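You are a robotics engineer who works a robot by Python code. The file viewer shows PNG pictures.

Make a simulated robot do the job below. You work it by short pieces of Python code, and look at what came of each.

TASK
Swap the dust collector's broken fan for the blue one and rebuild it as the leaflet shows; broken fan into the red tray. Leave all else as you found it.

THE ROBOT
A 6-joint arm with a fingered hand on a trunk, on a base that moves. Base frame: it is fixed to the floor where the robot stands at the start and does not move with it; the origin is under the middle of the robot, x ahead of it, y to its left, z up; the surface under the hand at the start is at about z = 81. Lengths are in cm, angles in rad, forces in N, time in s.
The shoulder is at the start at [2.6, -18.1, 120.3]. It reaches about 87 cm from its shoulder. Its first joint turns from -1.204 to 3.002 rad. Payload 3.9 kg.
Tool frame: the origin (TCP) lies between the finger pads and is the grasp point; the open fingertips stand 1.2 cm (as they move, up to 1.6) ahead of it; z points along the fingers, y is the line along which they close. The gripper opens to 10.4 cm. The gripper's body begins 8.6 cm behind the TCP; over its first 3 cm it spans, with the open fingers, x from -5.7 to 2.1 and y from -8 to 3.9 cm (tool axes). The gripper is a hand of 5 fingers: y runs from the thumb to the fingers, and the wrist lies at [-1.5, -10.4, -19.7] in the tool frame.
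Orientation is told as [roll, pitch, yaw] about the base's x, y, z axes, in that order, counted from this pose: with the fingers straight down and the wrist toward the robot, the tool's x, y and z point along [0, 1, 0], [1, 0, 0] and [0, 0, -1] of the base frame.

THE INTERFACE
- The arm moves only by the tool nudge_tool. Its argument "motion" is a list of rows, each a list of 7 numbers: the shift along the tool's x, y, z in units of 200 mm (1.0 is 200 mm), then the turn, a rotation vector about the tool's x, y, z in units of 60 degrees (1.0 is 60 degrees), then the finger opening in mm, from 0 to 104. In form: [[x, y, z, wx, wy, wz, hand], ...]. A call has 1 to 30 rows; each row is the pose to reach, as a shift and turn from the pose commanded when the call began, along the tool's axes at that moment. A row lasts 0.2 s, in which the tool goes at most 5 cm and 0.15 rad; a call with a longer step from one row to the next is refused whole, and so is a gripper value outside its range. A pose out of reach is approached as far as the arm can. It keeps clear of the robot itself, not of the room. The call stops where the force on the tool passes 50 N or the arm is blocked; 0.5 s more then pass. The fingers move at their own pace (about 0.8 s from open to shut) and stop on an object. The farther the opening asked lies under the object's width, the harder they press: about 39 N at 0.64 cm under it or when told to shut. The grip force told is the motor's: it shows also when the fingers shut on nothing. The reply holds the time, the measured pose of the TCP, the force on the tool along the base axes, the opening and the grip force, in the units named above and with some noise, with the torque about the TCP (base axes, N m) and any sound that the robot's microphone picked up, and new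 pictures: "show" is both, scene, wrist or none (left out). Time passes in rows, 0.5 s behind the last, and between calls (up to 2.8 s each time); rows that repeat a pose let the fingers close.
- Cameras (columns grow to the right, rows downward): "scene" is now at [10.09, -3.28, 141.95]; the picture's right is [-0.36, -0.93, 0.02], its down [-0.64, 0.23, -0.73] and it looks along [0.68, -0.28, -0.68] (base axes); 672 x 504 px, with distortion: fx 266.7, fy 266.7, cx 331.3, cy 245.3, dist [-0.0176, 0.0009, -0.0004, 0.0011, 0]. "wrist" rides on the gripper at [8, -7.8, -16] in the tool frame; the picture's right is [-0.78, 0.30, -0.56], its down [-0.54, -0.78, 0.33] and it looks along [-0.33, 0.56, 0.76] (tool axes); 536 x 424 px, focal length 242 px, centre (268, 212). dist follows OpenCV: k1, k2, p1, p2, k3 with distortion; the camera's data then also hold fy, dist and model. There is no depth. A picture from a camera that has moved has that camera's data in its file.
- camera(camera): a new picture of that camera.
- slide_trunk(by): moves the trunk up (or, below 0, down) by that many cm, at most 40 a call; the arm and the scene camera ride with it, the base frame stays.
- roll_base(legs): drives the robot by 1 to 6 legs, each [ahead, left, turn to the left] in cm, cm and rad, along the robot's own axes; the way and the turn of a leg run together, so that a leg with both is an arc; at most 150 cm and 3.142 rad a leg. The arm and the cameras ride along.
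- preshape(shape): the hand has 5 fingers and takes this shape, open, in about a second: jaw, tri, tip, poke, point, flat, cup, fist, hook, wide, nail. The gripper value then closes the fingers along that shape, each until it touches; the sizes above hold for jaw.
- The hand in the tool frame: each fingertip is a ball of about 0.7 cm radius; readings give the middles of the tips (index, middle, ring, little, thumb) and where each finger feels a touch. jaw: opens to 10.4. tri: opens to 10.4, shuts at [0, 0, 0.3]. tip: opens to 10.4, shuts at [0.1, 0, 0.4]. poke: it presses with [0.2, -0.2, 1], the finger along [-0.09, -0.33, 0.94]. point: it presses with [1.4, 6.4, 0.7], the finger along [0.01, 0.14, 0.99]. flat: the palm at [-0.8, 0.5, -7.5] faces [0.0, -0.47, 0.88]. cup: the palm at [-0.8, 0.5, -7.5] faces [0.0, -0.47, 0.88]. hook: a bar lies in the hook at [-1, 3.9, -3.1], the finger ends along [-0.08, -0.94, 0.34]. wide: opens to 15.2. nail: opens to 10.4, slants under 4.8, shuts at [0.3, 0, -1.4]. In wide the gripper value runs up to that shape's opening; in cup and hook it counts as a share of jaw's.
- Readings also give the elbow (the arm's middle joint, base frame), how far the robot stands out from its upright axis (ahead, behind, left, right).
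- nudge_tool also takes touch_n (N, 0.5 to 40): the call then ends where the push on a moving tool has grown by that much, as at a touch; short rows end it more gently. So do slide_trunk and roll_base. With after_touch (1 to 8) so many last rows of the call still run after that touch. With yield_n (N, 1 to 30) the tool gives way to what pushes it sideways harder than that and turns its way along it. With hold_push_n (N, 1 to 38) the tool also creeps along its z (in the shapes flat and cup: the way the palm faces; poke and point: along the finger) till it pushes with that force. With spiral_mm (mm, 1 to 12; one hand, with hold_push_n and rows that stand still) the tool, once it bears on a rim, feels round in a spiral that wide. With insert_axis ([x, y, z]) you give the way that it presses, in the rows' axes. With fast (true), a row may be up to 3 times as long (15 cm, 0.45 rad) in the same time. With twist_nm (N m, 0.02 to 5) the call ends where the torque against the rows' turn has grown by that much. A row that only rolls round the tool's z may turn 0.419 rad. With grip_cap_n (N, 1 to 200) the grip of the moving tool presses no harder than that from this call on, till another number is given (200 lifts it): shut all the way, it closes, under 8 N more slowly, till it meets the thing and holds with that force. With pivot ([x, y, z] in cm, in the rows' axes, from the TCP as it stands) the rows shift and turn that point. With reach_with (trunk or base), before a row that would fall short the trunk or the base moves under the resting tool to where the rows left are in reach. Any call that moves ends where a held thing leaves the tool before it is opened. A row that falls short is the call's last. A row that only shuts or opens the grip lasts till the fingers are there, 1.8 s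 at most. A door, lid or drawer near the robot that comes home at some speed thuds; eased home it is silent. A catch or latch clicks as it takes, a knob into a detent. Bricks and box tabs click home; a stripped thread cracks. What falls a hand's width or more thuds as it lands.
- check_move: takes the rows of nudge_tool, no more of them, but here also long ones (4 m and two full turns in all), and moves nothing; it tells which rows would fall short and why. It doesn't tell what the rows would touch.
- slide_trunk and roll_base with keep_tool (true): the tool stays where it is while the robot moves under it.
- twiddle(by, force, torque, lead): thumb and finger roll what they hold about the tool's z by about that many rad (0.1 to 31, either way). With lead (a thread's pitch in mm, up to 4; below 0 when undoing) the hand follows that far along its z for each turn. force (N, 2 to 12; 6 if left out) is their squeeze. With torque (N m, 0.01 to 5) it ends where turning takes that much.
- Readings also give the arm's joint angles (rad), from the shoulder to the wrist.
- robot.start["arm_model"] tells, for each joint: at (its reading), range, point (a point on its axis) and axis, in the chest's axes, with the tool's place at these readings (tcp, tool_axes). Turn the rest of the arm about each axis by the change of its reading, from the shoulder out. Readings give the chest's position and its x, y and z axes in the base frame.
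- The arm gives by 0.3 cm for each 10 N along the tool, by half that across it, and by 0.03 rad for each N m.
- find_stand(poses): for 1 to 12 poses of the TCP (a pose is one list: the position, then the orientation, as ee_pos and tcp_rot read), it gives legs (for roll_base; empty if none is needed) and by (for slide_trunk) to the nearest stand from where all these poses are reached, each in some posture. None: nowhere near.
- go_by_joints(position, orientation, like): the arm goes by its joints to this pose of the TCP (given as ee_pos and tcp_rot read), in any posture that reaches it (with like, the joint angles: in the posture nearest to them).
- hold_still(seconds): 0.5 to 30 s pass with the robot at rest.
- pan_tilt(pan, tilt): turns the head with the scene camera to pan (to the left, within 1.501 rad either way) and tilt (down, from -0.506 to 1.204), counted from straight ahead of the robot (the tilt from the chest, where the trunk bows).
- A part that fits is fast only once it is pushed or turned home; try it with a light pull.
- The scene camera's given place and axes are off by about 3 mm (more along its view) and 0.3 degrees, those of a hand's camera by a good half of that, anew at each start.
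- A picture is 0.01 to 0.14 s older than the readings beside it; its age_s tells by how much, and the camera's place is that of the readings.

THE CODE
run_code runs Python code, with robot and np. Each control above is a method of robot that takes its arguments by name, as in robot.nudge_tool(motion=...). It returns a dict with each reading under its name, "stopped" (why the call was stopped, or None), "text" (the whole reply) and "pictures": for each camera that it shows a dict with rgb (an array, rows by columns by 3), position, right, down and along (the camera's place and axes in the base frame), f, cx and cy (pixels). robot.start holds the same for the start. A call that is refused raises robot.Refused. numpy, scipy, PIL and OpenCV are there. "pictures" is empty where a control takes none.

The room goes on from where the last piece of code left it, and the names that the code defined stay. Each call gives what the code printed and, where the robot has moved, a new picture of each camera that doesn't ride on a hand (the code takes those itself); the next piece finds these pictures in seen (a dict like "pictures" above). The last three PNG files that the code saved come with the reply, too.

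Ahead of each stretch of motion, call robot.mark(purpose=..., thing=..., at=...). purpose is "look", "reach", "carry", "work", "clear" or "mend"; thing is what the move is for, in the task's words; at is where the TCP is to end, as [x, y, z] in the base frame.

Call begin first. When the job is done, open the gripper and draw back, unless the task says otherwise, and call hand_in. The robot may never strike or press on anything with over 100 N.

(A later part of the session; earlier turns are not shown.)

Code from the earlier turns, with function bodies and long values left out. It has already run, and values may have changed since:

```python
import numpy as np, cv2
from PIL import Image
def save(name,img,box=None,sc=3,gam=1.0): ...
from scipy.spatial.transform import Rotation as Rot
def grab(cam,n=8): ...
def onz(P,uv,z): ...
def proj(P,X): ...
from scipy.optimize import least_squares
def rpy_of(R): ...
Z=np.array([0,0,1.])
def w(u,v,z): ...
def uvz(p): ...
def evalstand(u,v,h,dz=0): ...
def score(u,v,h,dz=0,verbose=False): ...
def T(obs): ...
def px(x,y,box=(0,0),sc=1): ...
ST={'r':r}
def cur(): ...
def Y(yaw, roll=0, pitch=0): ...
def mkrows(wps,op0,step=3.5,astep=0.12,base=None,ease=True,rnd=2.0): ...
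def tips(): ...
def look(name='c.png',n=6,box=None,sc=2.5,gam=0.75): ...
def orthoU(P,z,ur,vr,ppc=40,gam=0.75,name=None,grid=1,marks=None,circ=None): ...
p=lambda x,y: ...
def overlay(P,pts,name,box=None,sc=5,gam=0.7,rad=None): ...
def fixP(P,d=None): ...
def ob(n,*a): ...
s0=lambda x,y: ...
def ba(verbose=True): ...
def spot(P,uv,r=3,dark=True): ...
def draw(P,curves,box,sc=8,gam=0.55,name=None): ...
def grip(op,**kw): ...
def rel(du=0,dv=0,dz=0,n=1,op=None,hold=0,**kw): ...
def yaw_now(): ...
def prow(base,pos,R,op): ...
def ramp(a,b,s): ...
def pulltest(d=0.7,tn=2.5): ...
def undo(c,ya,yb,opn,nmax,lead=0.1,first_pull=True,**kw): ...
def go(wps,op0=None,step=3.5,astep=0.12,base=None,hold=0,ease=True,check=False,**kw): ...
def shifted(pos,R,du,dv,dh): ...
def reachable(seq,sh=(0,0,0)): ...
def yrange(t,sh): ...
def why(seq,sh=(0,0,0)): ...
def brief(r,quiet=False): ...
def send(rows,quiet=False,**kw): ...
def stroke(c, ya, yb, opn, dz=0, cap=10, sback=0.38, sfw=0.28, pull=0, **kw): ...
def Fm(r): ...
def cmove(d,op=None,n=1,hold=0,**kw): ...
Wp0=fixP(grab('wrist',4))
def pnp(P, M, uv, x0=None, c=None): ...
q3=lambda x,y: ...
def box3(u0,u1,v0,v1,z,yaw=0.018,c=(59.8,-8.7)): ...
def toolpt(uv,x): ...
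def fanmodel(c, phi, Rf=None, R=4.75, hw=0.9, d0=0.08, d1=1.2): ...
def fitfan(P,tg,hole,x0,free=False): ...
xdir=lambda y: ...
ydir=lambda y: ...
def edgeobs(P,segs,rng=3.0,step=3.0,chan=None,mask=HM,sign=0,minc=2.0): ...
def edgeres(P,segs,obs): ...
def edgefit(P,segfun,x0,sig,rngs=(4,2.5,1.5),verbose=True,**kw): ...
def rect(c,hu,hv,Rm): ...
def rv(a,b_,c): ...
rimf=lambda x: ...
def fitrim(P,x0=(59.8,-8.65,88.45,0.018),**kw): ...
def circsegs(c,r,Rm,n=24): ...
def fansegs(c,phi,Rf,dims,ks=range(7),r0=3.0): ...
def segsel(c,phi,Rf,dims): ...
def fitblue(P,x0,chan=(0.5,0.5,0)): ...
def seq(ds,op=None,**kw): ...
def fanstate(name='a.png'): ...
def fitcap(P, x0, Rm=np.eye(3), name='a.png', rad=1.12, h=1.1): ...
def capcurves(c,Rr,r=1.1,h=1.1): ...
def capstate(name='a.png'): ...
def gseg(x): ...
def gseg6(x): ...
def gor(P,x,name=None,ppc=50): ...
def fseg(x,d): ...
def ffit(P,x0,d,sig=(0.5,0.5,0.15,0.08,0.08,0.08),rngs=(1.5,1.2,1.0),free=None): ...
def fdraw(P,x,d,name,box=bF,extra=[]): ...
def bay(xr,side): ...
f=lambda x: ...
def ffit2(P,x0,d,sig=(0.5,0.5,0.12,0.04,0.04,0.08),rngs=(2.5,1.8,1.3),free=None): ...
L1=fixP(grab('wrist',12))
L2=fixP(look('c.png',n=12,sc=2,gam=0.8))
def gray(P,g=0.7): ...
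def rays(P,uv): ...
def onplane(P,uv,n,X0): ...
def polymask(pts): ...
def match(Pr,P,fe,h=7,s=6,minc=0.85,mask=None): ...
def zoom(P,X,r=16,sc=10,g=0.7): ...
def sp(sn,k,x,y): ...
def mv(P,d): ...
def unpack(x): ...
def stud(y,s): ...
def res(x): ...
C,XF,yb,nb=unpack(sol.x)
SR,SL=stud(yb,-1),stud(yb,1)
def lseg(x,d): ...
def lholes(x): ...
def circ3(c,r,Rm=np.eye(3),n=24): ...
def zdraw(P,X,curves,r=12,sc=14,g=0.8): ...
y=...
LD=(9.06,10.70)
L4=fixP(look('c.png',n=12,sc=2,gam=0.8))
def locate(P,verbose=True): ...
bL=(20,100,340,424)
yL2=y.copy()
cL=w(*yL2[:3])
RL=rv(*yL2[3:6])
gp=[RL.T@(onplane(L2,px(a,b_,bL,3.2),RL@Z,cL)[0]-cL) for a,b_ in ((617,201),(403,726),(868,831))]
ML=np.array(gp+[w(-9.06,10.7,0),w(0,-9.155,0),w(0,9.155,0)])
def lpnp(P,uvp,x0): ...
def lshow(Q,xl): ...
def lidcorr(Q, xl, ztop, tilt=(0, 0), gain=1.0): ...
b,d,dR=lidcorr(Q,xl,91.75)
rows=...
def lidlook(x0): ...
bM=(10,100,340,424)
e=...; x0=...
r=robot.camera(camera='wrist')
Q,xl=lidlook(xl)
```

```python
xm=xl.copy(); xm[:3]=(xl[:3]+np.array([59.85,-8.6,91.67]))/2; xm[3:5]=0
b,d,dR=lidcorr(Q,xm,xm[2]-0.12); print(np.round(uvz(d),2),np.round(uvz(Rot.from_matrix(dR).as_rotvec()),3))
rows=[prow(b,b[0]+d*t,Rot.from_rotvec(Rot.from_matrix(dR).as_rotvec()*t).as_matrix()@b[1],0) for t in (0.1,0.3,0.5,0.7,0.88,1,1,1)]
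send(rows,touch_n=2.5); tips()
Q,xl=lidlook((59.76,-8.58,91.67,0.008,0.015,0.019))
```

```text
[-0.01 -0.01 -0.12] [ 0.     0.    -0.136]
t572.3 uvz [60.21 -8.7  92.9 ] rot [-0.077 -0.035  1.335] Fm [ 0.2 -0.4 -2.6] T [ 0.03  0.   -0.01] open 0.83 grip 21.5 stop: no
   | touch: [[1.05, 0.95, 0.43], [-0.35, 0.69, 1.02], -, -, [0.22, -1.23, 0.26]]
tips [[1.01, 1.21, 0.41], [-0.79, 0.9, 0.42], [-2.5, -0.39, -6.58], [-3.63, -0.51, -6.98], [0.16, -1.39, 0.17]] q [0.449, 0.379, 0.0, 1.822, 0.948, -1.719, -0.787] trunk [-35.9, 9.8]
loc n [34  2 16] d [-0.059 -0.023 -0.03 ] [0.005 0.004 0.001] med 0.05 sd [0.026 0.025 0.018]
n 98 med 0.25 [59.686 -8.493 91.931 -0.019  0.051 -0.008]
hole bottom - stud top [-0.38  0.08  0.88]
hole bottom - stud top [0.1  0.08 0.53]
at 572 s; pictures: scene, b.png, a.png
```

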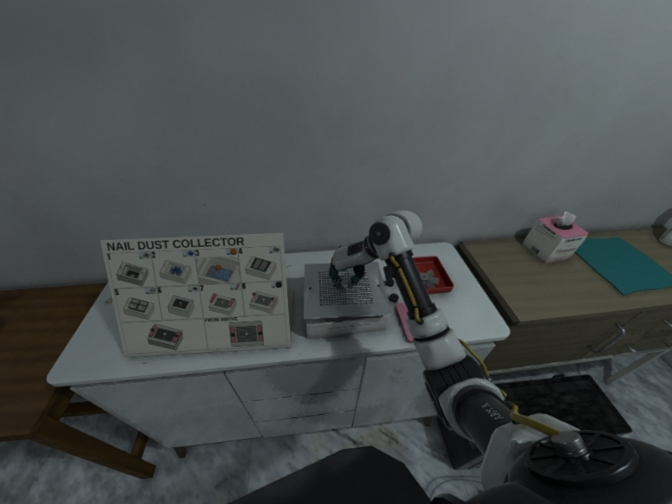

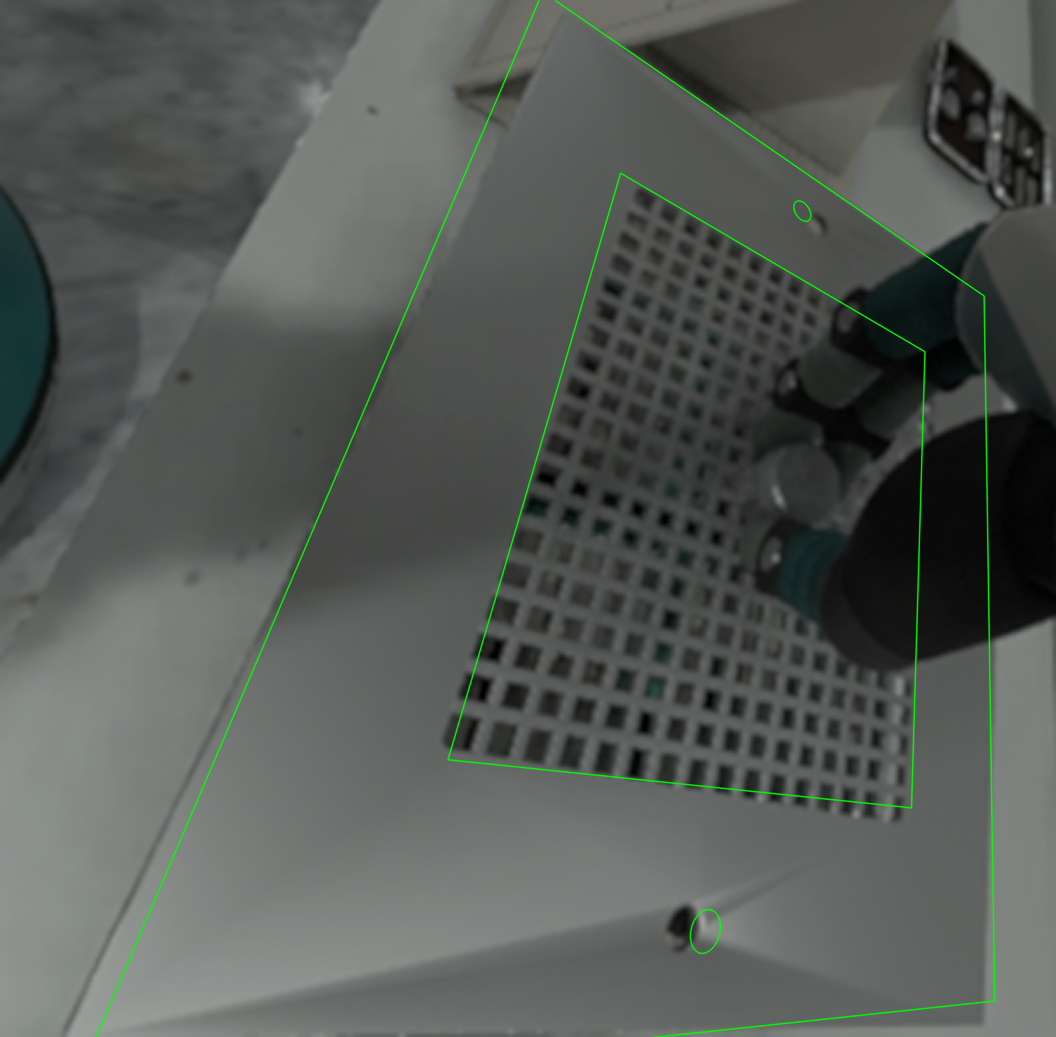

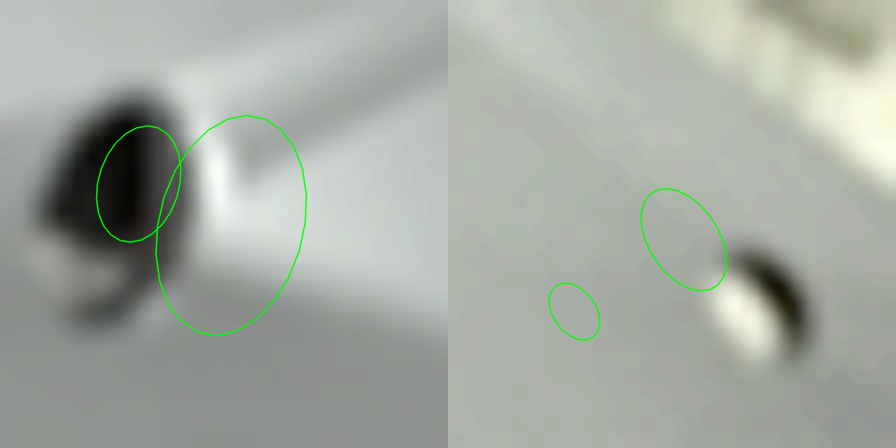

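```python
x0,e=lpnp(Q,[px(a,b_,bM,3.2) for a,b_ in ((638,188),(441,749),(902,823),(567,10),(681,927),(817,224))],(59.8,-8.6,92,0,0,0.0)); print(np.round(x0,3),e)
xl=edgefit(Q,lambda y:lseg(y,LD),x0,[.1,.1,0.1,0.01,0.01,0.01],rngs=(2,1.5),minc=0.8); print(np.round(xl,3)); lshow(Q,xl)
for h_,s_ in zip(lholes(x0),(SR,SL)): print(np.round(uvz(h_-s_),2))
```

```text
[59.941 -8.613 91.644  0.021 -0.007 -0.05 ] [ 0.2  0.2  0.2 -0.7 -0.8 -0.6 -0.6  0.3  0.2  1.2  0.7 -0.5]
n 169 med 0.27 [59.875 -8.746 91.8    0.013  0.014 -0.05 ]
hole bottom - stud top [-0.57 -0.15  0.46]
hole bottom - stud top [ 0.7  -0.17  0.69]
[-0.49 -0.02  0.68]
[ 0.77 -0.04  1.06]
at 572 s; pictures: b.png, a.png
```

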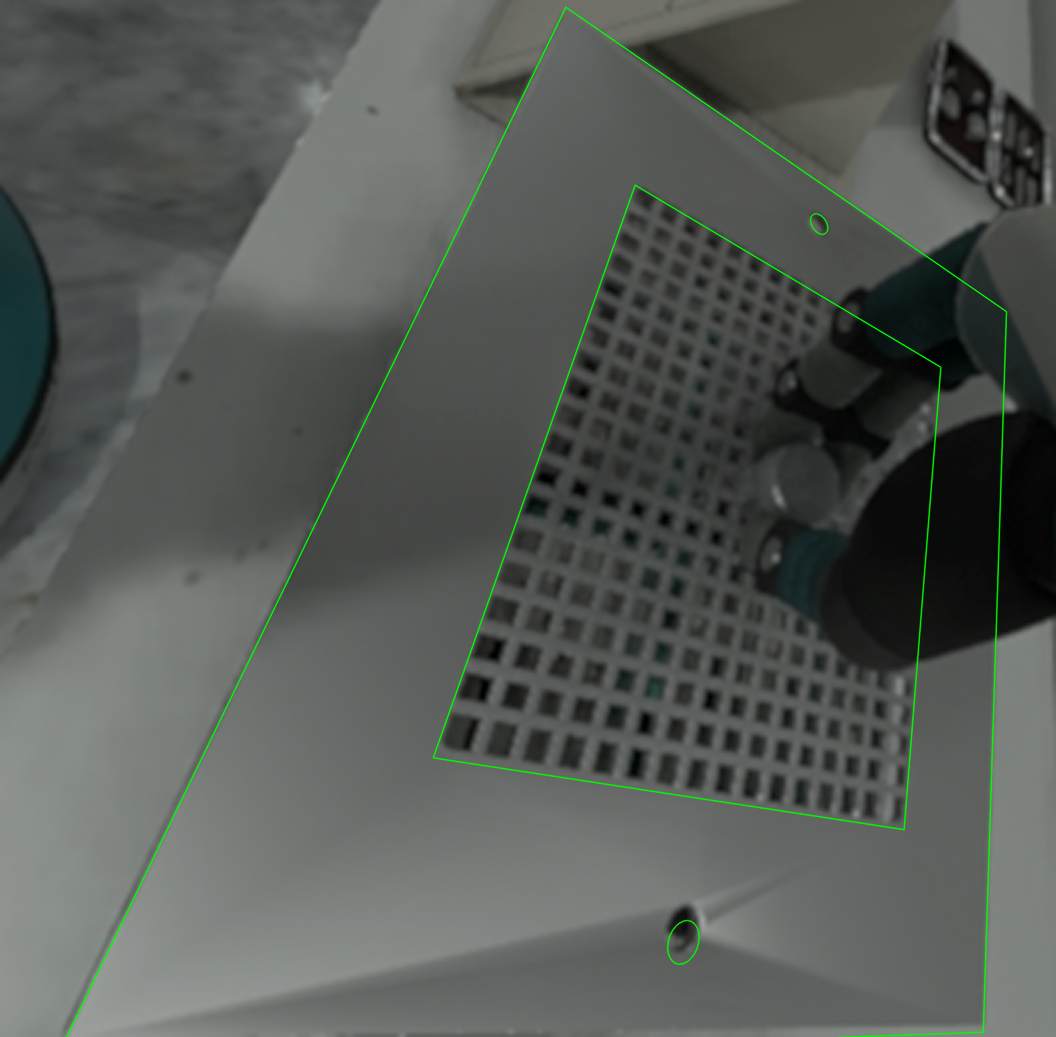

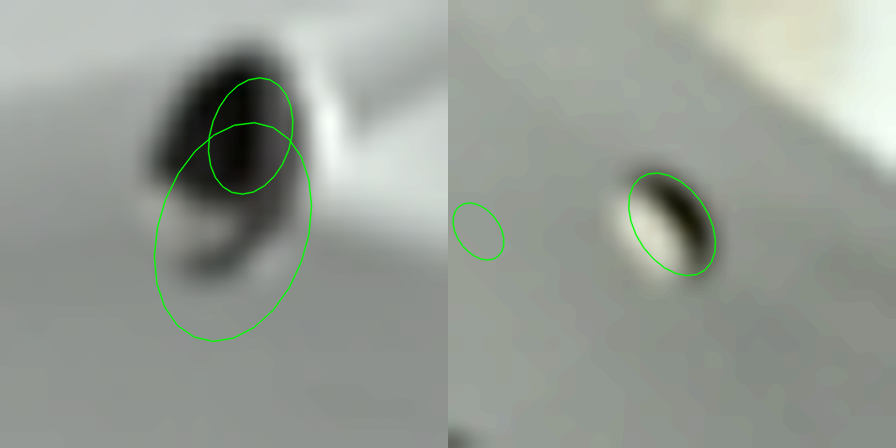

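```python
p0,R0=cur(); b=(p0,R0); ST['c6']=(p0.copy(),R0)
d=w(0.48,0.02,-0.2)
send([prow(b,p0+d*t,R0,0) for t in (0.15,0.45,0.8,1,1)],touch_n=2); ST['c6']=(p0+d,R0); tips()
P=fixP(grab('wrist',12)); Q=locate(P); Q['raw_pos']=P['position']
xl=x0+np.r_[0.48,0.02,-0.2,0,0,0]; lshow(Q,xl)
```

```text
t573.5 uvz [60.68 -8.68 92.65] rot [-0.075 -0.036  1.335] F [-0.1 -0.3 -3.5] T [-0.04  0.01  0.04] open 0.84 grip 21.6 stop: no
   | touch: [[1.01, 1.05, 0.45], [-0.42, 0.73, 1.0], -, -, [0.2, -1.13, 0.28]]
tips [[1.01, 1.21, 0.41], [-0.79, 0.9, 0.42], [-2.5, -0.39, -6.58], [-3.63, -0.51, -6.98], [0.1, -1.31, 0.19]] q [0.457, 0.375, 0.0, 1.799, 0.944, -1.716, -0.799] trunk [-35.9, 9.8]
loc n [33  3 16] d [-0.113 -0.075 -0.078] [ 0.003  0.003 -0.001] med 0.05 sd [0.026 0.025 0.018]
hole bottom - stud top [-0.01  0.01  0.03]
hole bottom - stud top [ 1.26 -0.02  0.41]
at 574 s; pictures: scene, b.png, a.png
```

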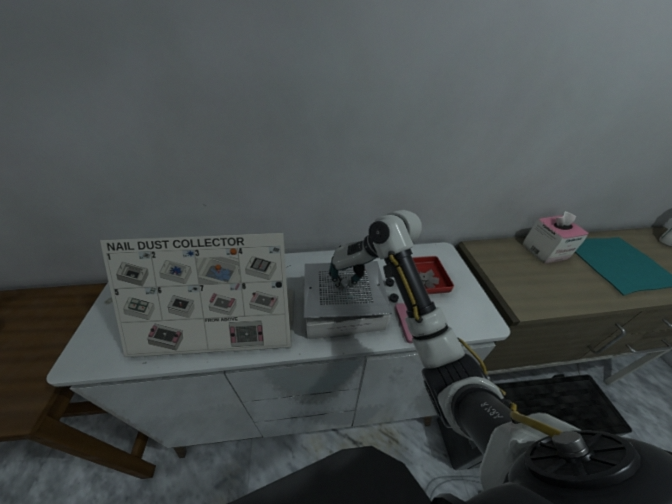

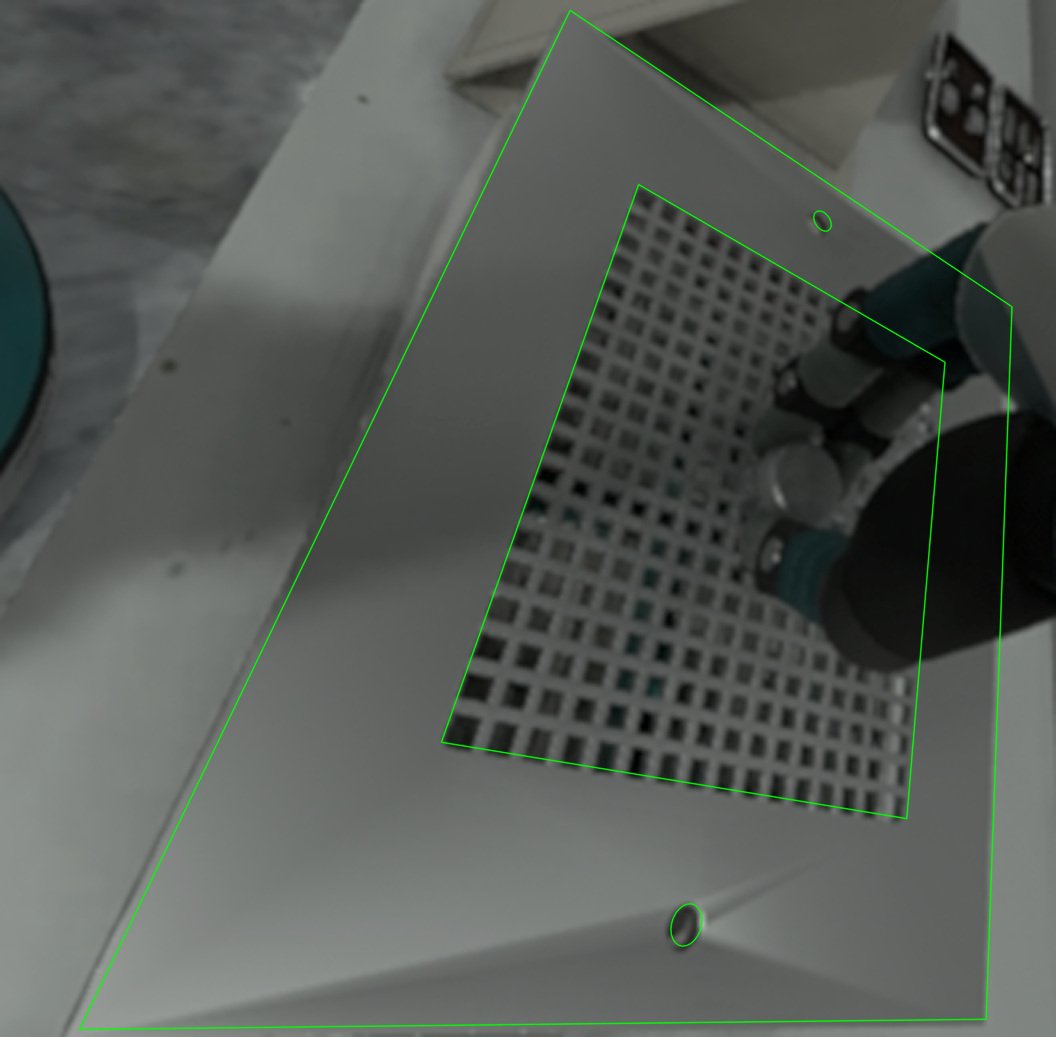

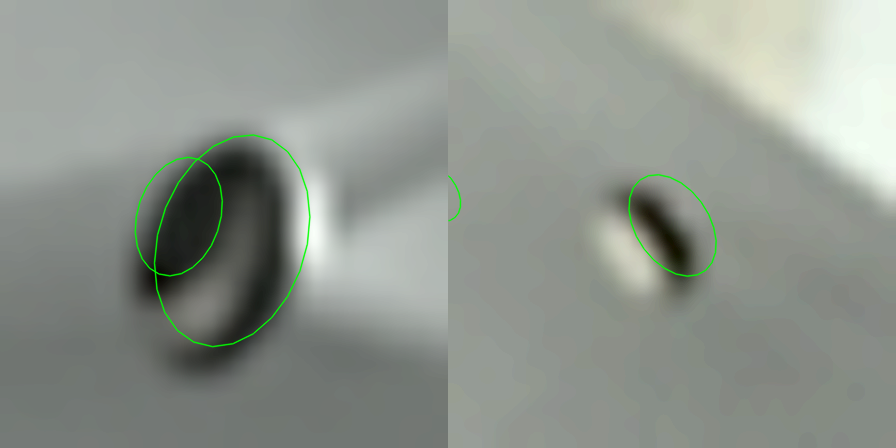

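```python
b=ST['c6']; p0,R0=b
rows=[prow(b,p0+w(0.05,0.07,-dz),R0,0) for dz in (0.0,0.12,0.24,0.36,0.48,0.58,0.58,0.58)]
send(rows,touch_n=1.5); ST['c6']=(p0+w(0.05,0.07,-0.58),R0)
P=fixP(grab('wrist',12)); Q=locate(P); Q['raw_pos']=P['position']
xl=xl+np.r_[0.0,0.03,-0.58,0,0,0]; lshow(Q,xl)
```

```text
t575.2 uvz [60.69 -8.67 92.31] rot [-0.075 -0.036  1.335] F [ 0.7 -0.6 -2. ] T [-0.04 -0.04  0.  ] open 0.78 grip 22.6 stop: stopped in row 6: the force on the tool changed by as much a
   | touch: [[1.0, 1.01, 0.41], [-0.41, 0.58, 1.04], -, -, [0.21, -1.18, 0.3]]
loc n [33  2 16] d [-0.038 -0.069 -0.125] [0.003 0.003 0.001] med 0.05 sd [0.024 0.024 0.017]
hole bottom - stud top [-0.01  0.04 -0.55]
hole bottom - stud top [ 1.26  0.01 -0.17]
at 575 s; pictures: scene, b.png, a.png
```

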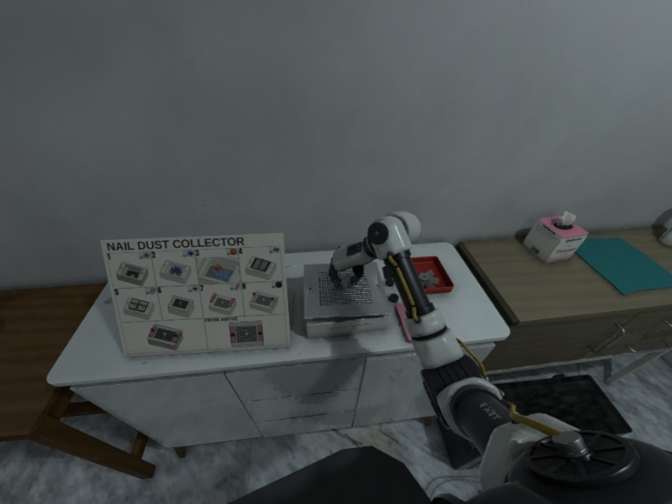

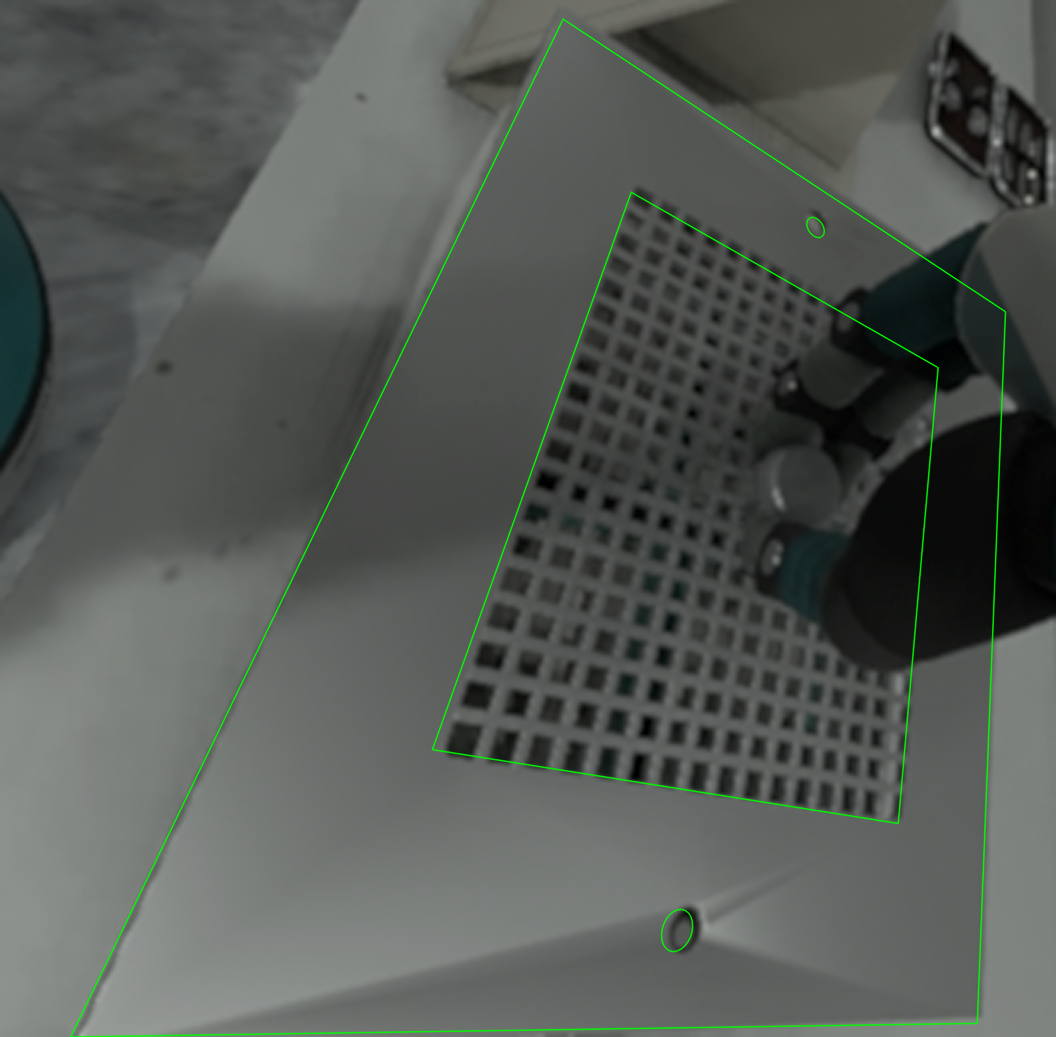

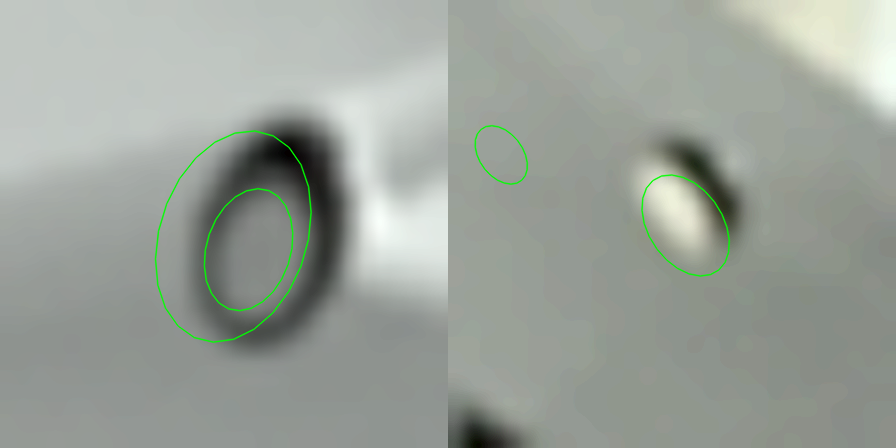

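```python
def zpix(P,X,x,y,r=14,sc=16):
    c=np.round(proj(P,X)[0]).astype(int); return np.array([c[0]-r+(x+0.5)/sc-0.5,c[1]-r+(y+0.5)/sc-0.5])
hR,hLf=lholes(xl)
a_=onz(Q,zpix(Q,hR,268,228),90.88); c_=onz(Q,zpix(Q,hLf,240,200),91.12)
print(np.round(uvz(a_-SR),2),np.round(uvz(c_-SL),2),np.linalg.norm(a_-c_))
off=uvz(c_-SL)[0]; ang=off/18.31; print(ang)
p0,R0=cur(); b=(p0,R0)
d=w(-off/2,0.0,0)
rows=[prow(b,p0+d*t+Z*0.02,rv(0.015*min(1,3*t),0,ang*t)@R0,0) for t in (0.05,0.15,0.3,0.45,0.6,0.75,0.88,0.96,1,1,1)]
send(rows,touch_n=4); ST['c6']=(p0+d+Z*0.02,rv(0.015,0,ang)@R0)
P=fixP(grab('wrist',12)); Q=locate(P); Q['raw_pos']=P['position']
xl=np.array([59.80,-8.58,91.0,0.03,0,0.019]); lshow(Q,xl)
```

```text
[0.01 0.09 0.1 ] [1.2  0.14 0.34] 18.383619435164295
0.06578846496013406
t577.5 uvz [60.07 -8.59 92.26] rot [-0.068 -0.047  1.402] Fm [-0.2 -1.9 -3.8] T [ 0.04  0.01 -0.02] open 0.76 grip 21.8 stop: no
   | touch: [[0.99, 0.97, 0.4], [-0.43, 0.59, 0.84], -, -, [0.2, -1.14, 0.15]]
loc n [45  3 20] d [-0.152 -0.084 -0.015] [ 0.002  0.002 -0.001] med 0.04 sd [0.02  0.018 0.013]
hole bottom - stud top [-0.    0.02 -0.5 ]
hole bottom - stud top [-0.    0.01  0.05]
at 578 s; pictures: scene, b.png, a.png
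```

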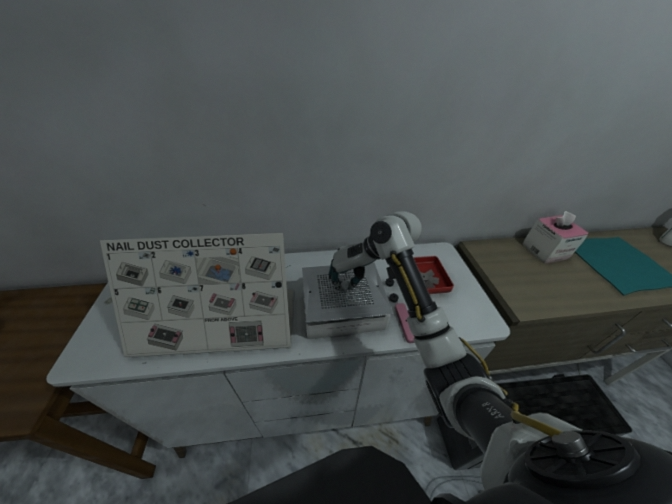

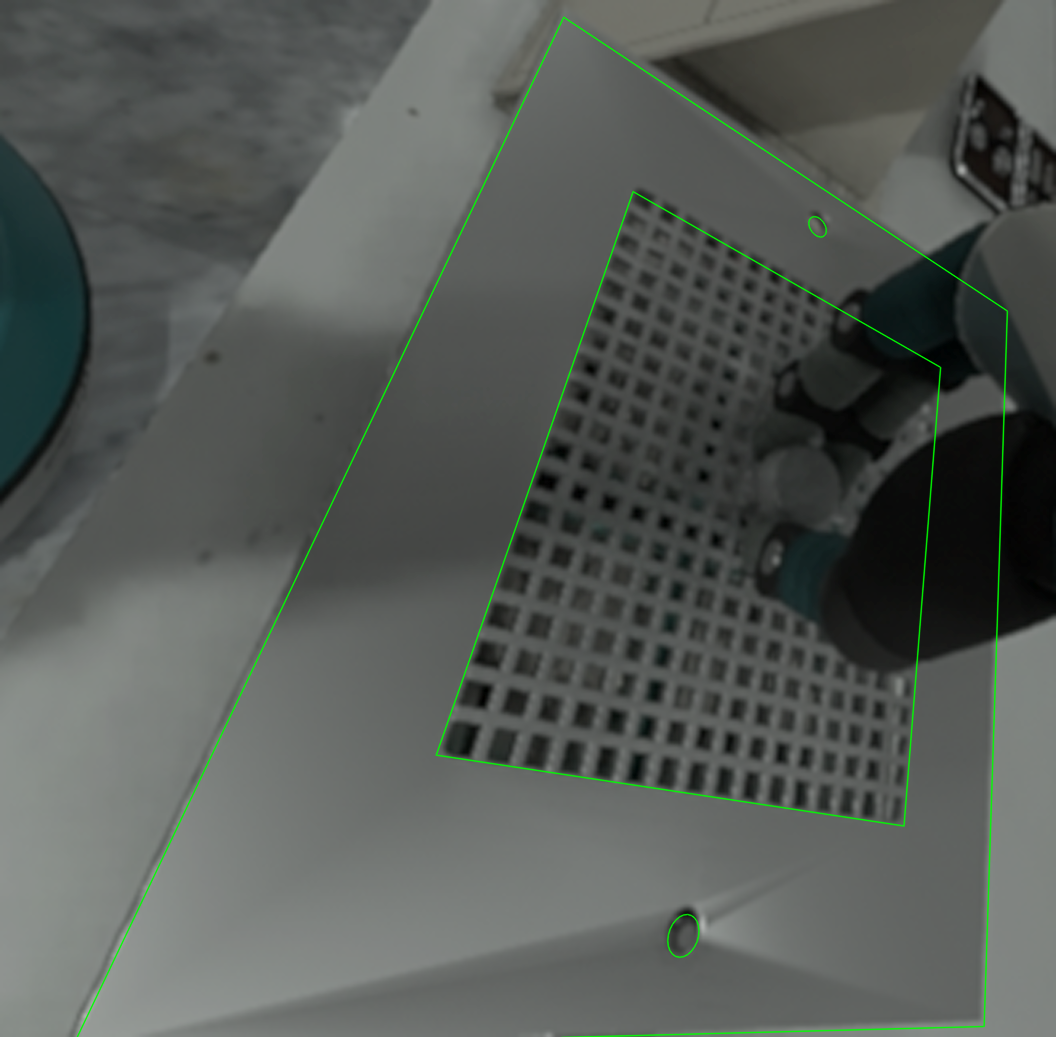

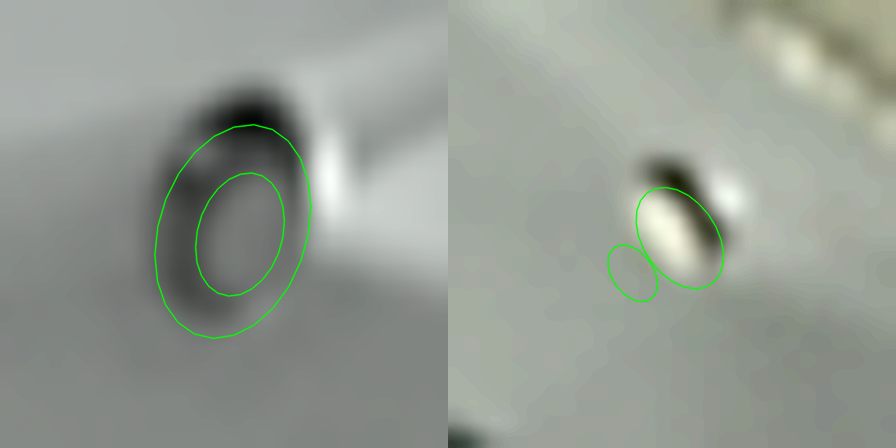

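```python
b=ST['c6']; p0,R0=b
rows=[prow(b,p0+w(0,-0.15,-dz),R0,0) for dz in (0.0,0.1,0.22,0.34,0.46,0.6,0.75,0.9,0.9)]
send(rows,touch_n=3); ST['c6']=(p0+w(0,-0.15,-0.9),R0)
P=fixP(grab('wrist',12)); Q=locate(P); Q['raw_pos']=P['position']
q=uvz(cur()[0]); xl=np.array([59.80,-8.58,q[2]-1.26,0.03,0,0.019]); lshow(Q,xl)
```

```text
t579.5 uvz [60.19 -8.76 91.48] rot [-0.068 -0.047  1.402] F [-0.4  0.1 -4. ] T [-0.01  0.01 -0.01] open 0.8 grip 22.1 stop: no
   | touch: [[0.92, 1.0, 0.38], [-0.49, 0.48, 1.03], -, -, [0.23, -1.15, 0.34]]
loc n [36  2 20] d [-0.075  0.059  0.081] [0.005 0.003 0.   ] med 0.04 sd [0.023 0.022 0.015]
hole bottom - stud top [-0.    0.02 -1.28]
hole bottom - stud top [-0.    0.01 -0.73]
at 580 s; pictures: scene, b.png, a.png
```

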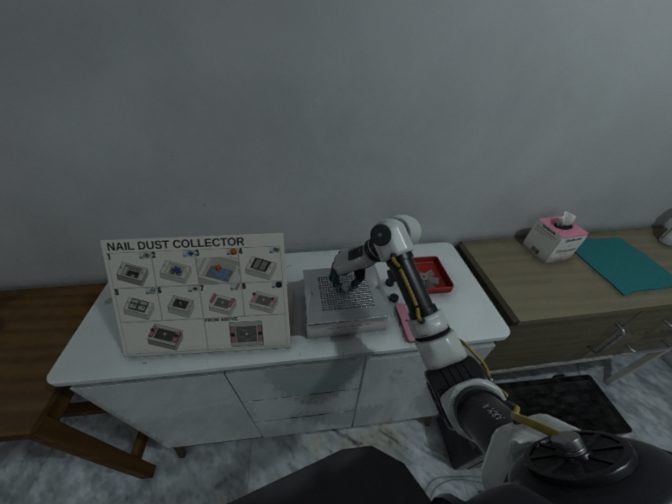

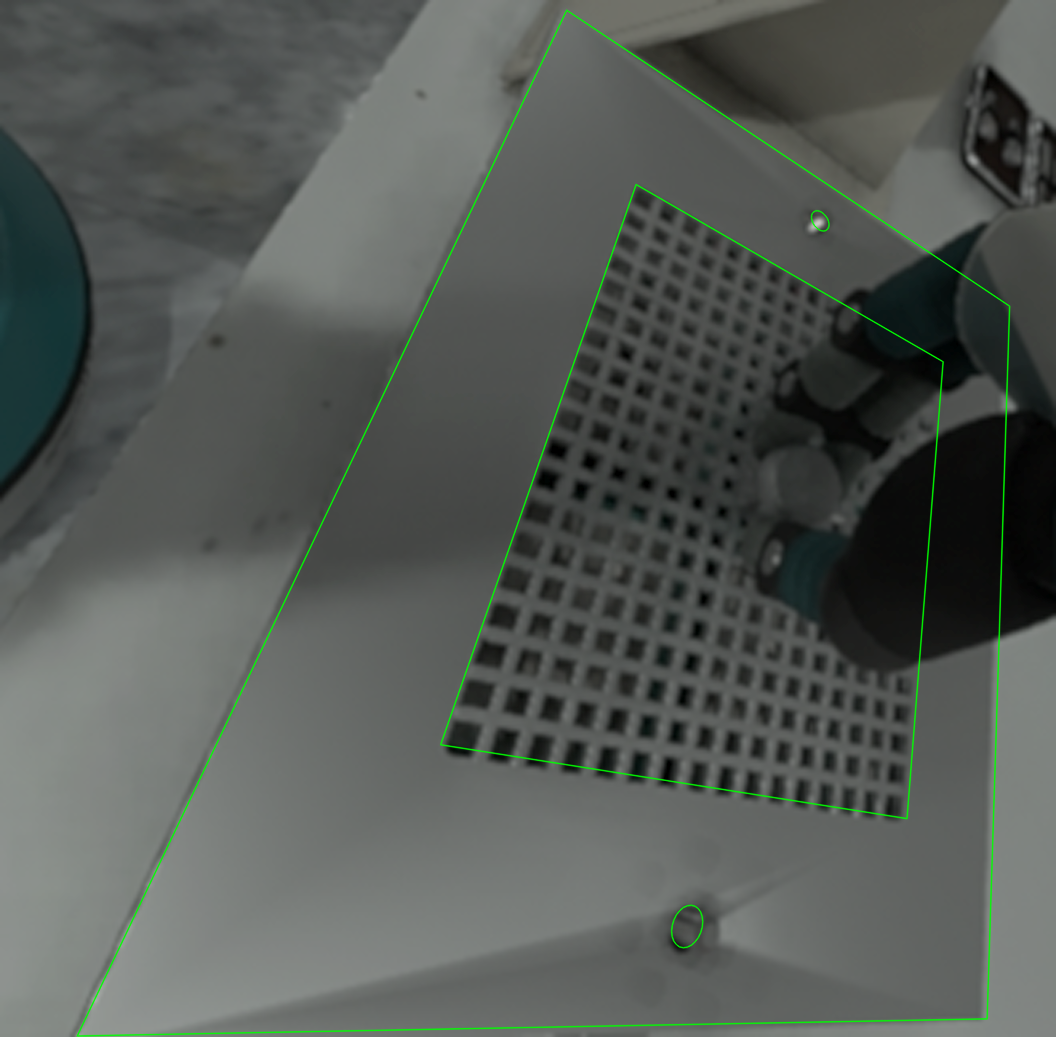

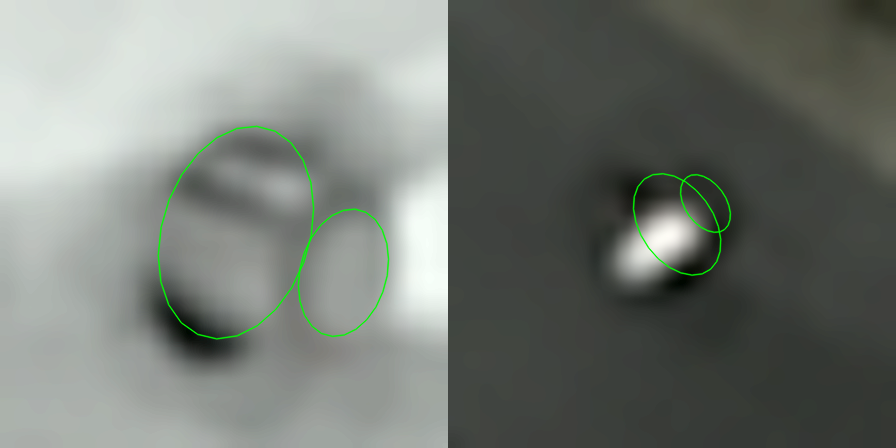

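```python
b=ST['c6']; p0,R0=b
rows=[prow(b,p0+w(0,0.03,-dz),rv(-0.028*min(1,dz/0.8),0,0)@R0,0) for dz in (0.25,0.55,0.85,1.15,1.4,1.6,1.8,1.95,2.1,2.25)]
send(rows,touch_n=4.5)
P=fixP(grab('wrist',12)); Q=locate(P); Q['raw_pos']=P['position']
xl=np.array([59.80,-8.58,88.4,0.0,0,0.019]); lshow(Q,xl)
```

```text
t582.0 uvz [60.24 -8.73 89.66] rot [-0.076 -0.023  1.403] F [ 0.8  2.2 -2.8] T [ 0.04 -0.1   0.03] open 0.82 grip 22.1 stop: stopped in row 10: the force on the tool changed by as much 
   | touch: [[0.92, 1.01, 0.43], [-0.48, 0.59, 1.01], -, -, [0.07, -1.2, 0.2]]
loc n [31  3 18] d [0.031 0.037 0.011] [0.004 0.004 0.001] med 0.05 sd [0.023 0.023 0.015]
hole bottom - stud top [-0.    0.   -2.83]
hole bottom - stud top [-0.    0.   -2.83]
at 582 s; pictures: scene, b.png, a.png
```

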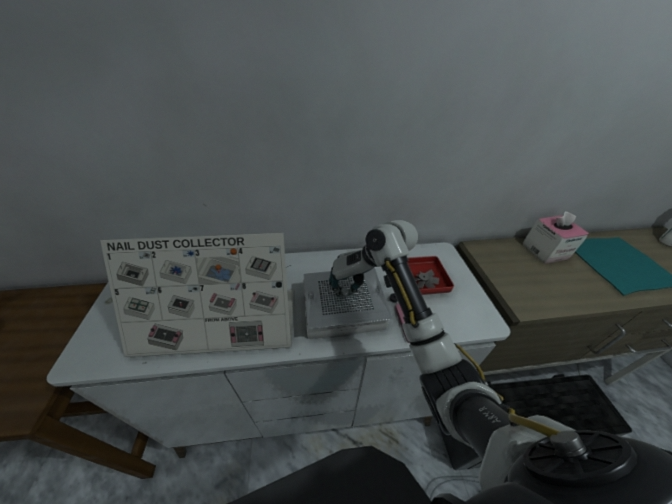

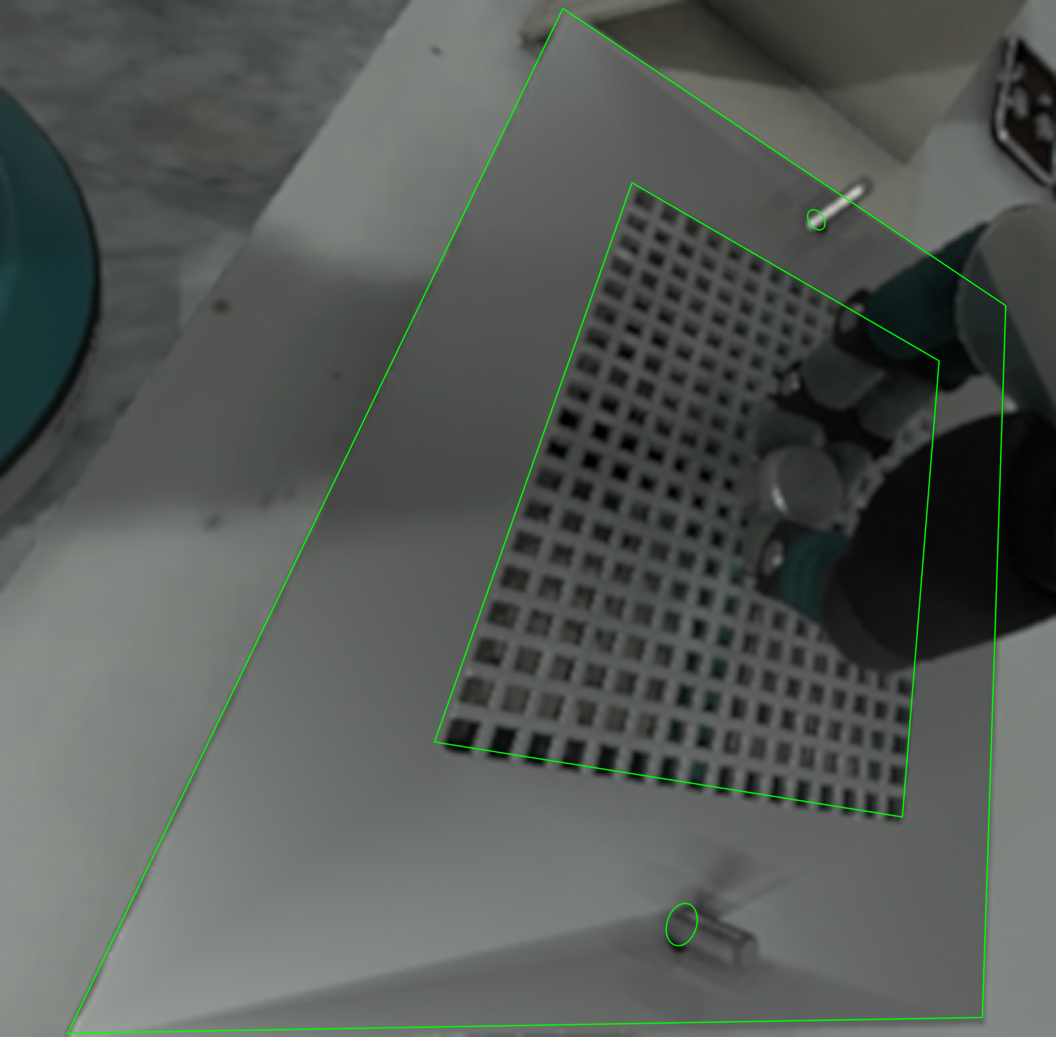

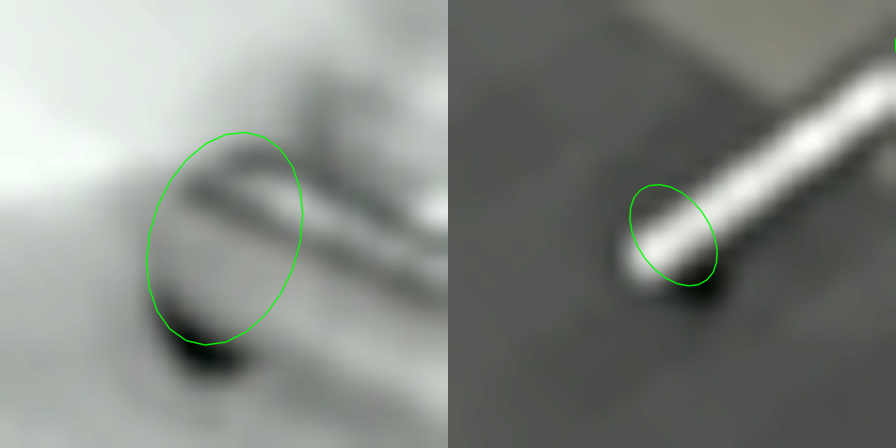

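```python
for P_,pts in ((L1,((531,327),(552,265))),(L2,((580,287),(599,223)))):
    print([np.round(uvz(onz(P_,np.array(p_)/2-0.25,82.45)),2) for p_ in pts])
robot.mark(purpose='clear',thing='grille',at=list(w(60.1,-8.7,93)))
p0,R0=cur(); q=uvz(p0)
go([(p0+w(0,0.05,0.03),R0,36)],hold=1)
robot.mark(purpose='reach',thing='right pad',at=list(w(53.2,-31.2,82.65)))
go([(w(q[0],q[1],92),R0,38),(w(59,-11.5,93.8),Y(1.45),42),(w(55,-24,93.5),Y(1.53),42),(w(53.3,-30.8,90),Y(1.56),42),(w(53.2,-31.2,86),Y(1.56),42)],step=3.2)
P1=fixP(look('c.png',n=10,sc=2,gam=0.7))
orthoU(P1,82.45,(45,62),(-36,-19),50,0.7,'o.png')
save('d.png',Wp0['rgb'],None,2,0.7)
```

```text
[array([ 53.23, -31.23,  82.45]), array([ 53.51, -25.21,  82.45])]
[array([ 53.17, -31.29,  82.45]), array([ 53.47, -25.25,  82.45])]
t583.8 uvz [60.2  -8.73 89.69] rot [-0.076 -0.019  1.401] F [ 0.6 -0.5  0.7] T [0. 0. 0.] open 3.75 grip 0.2 stop: no
t586.6 uvz [ 53.06 -31.32  85.94] rot [-0.002 -0.006  1.563] F [ 0.9 -0.4  0.6] T [ 0.01 -0.03 -0.01] open 4.22 grip 0.0 stop: no
at 587 s; pictures: scene, c.png, o.png, d.png
```

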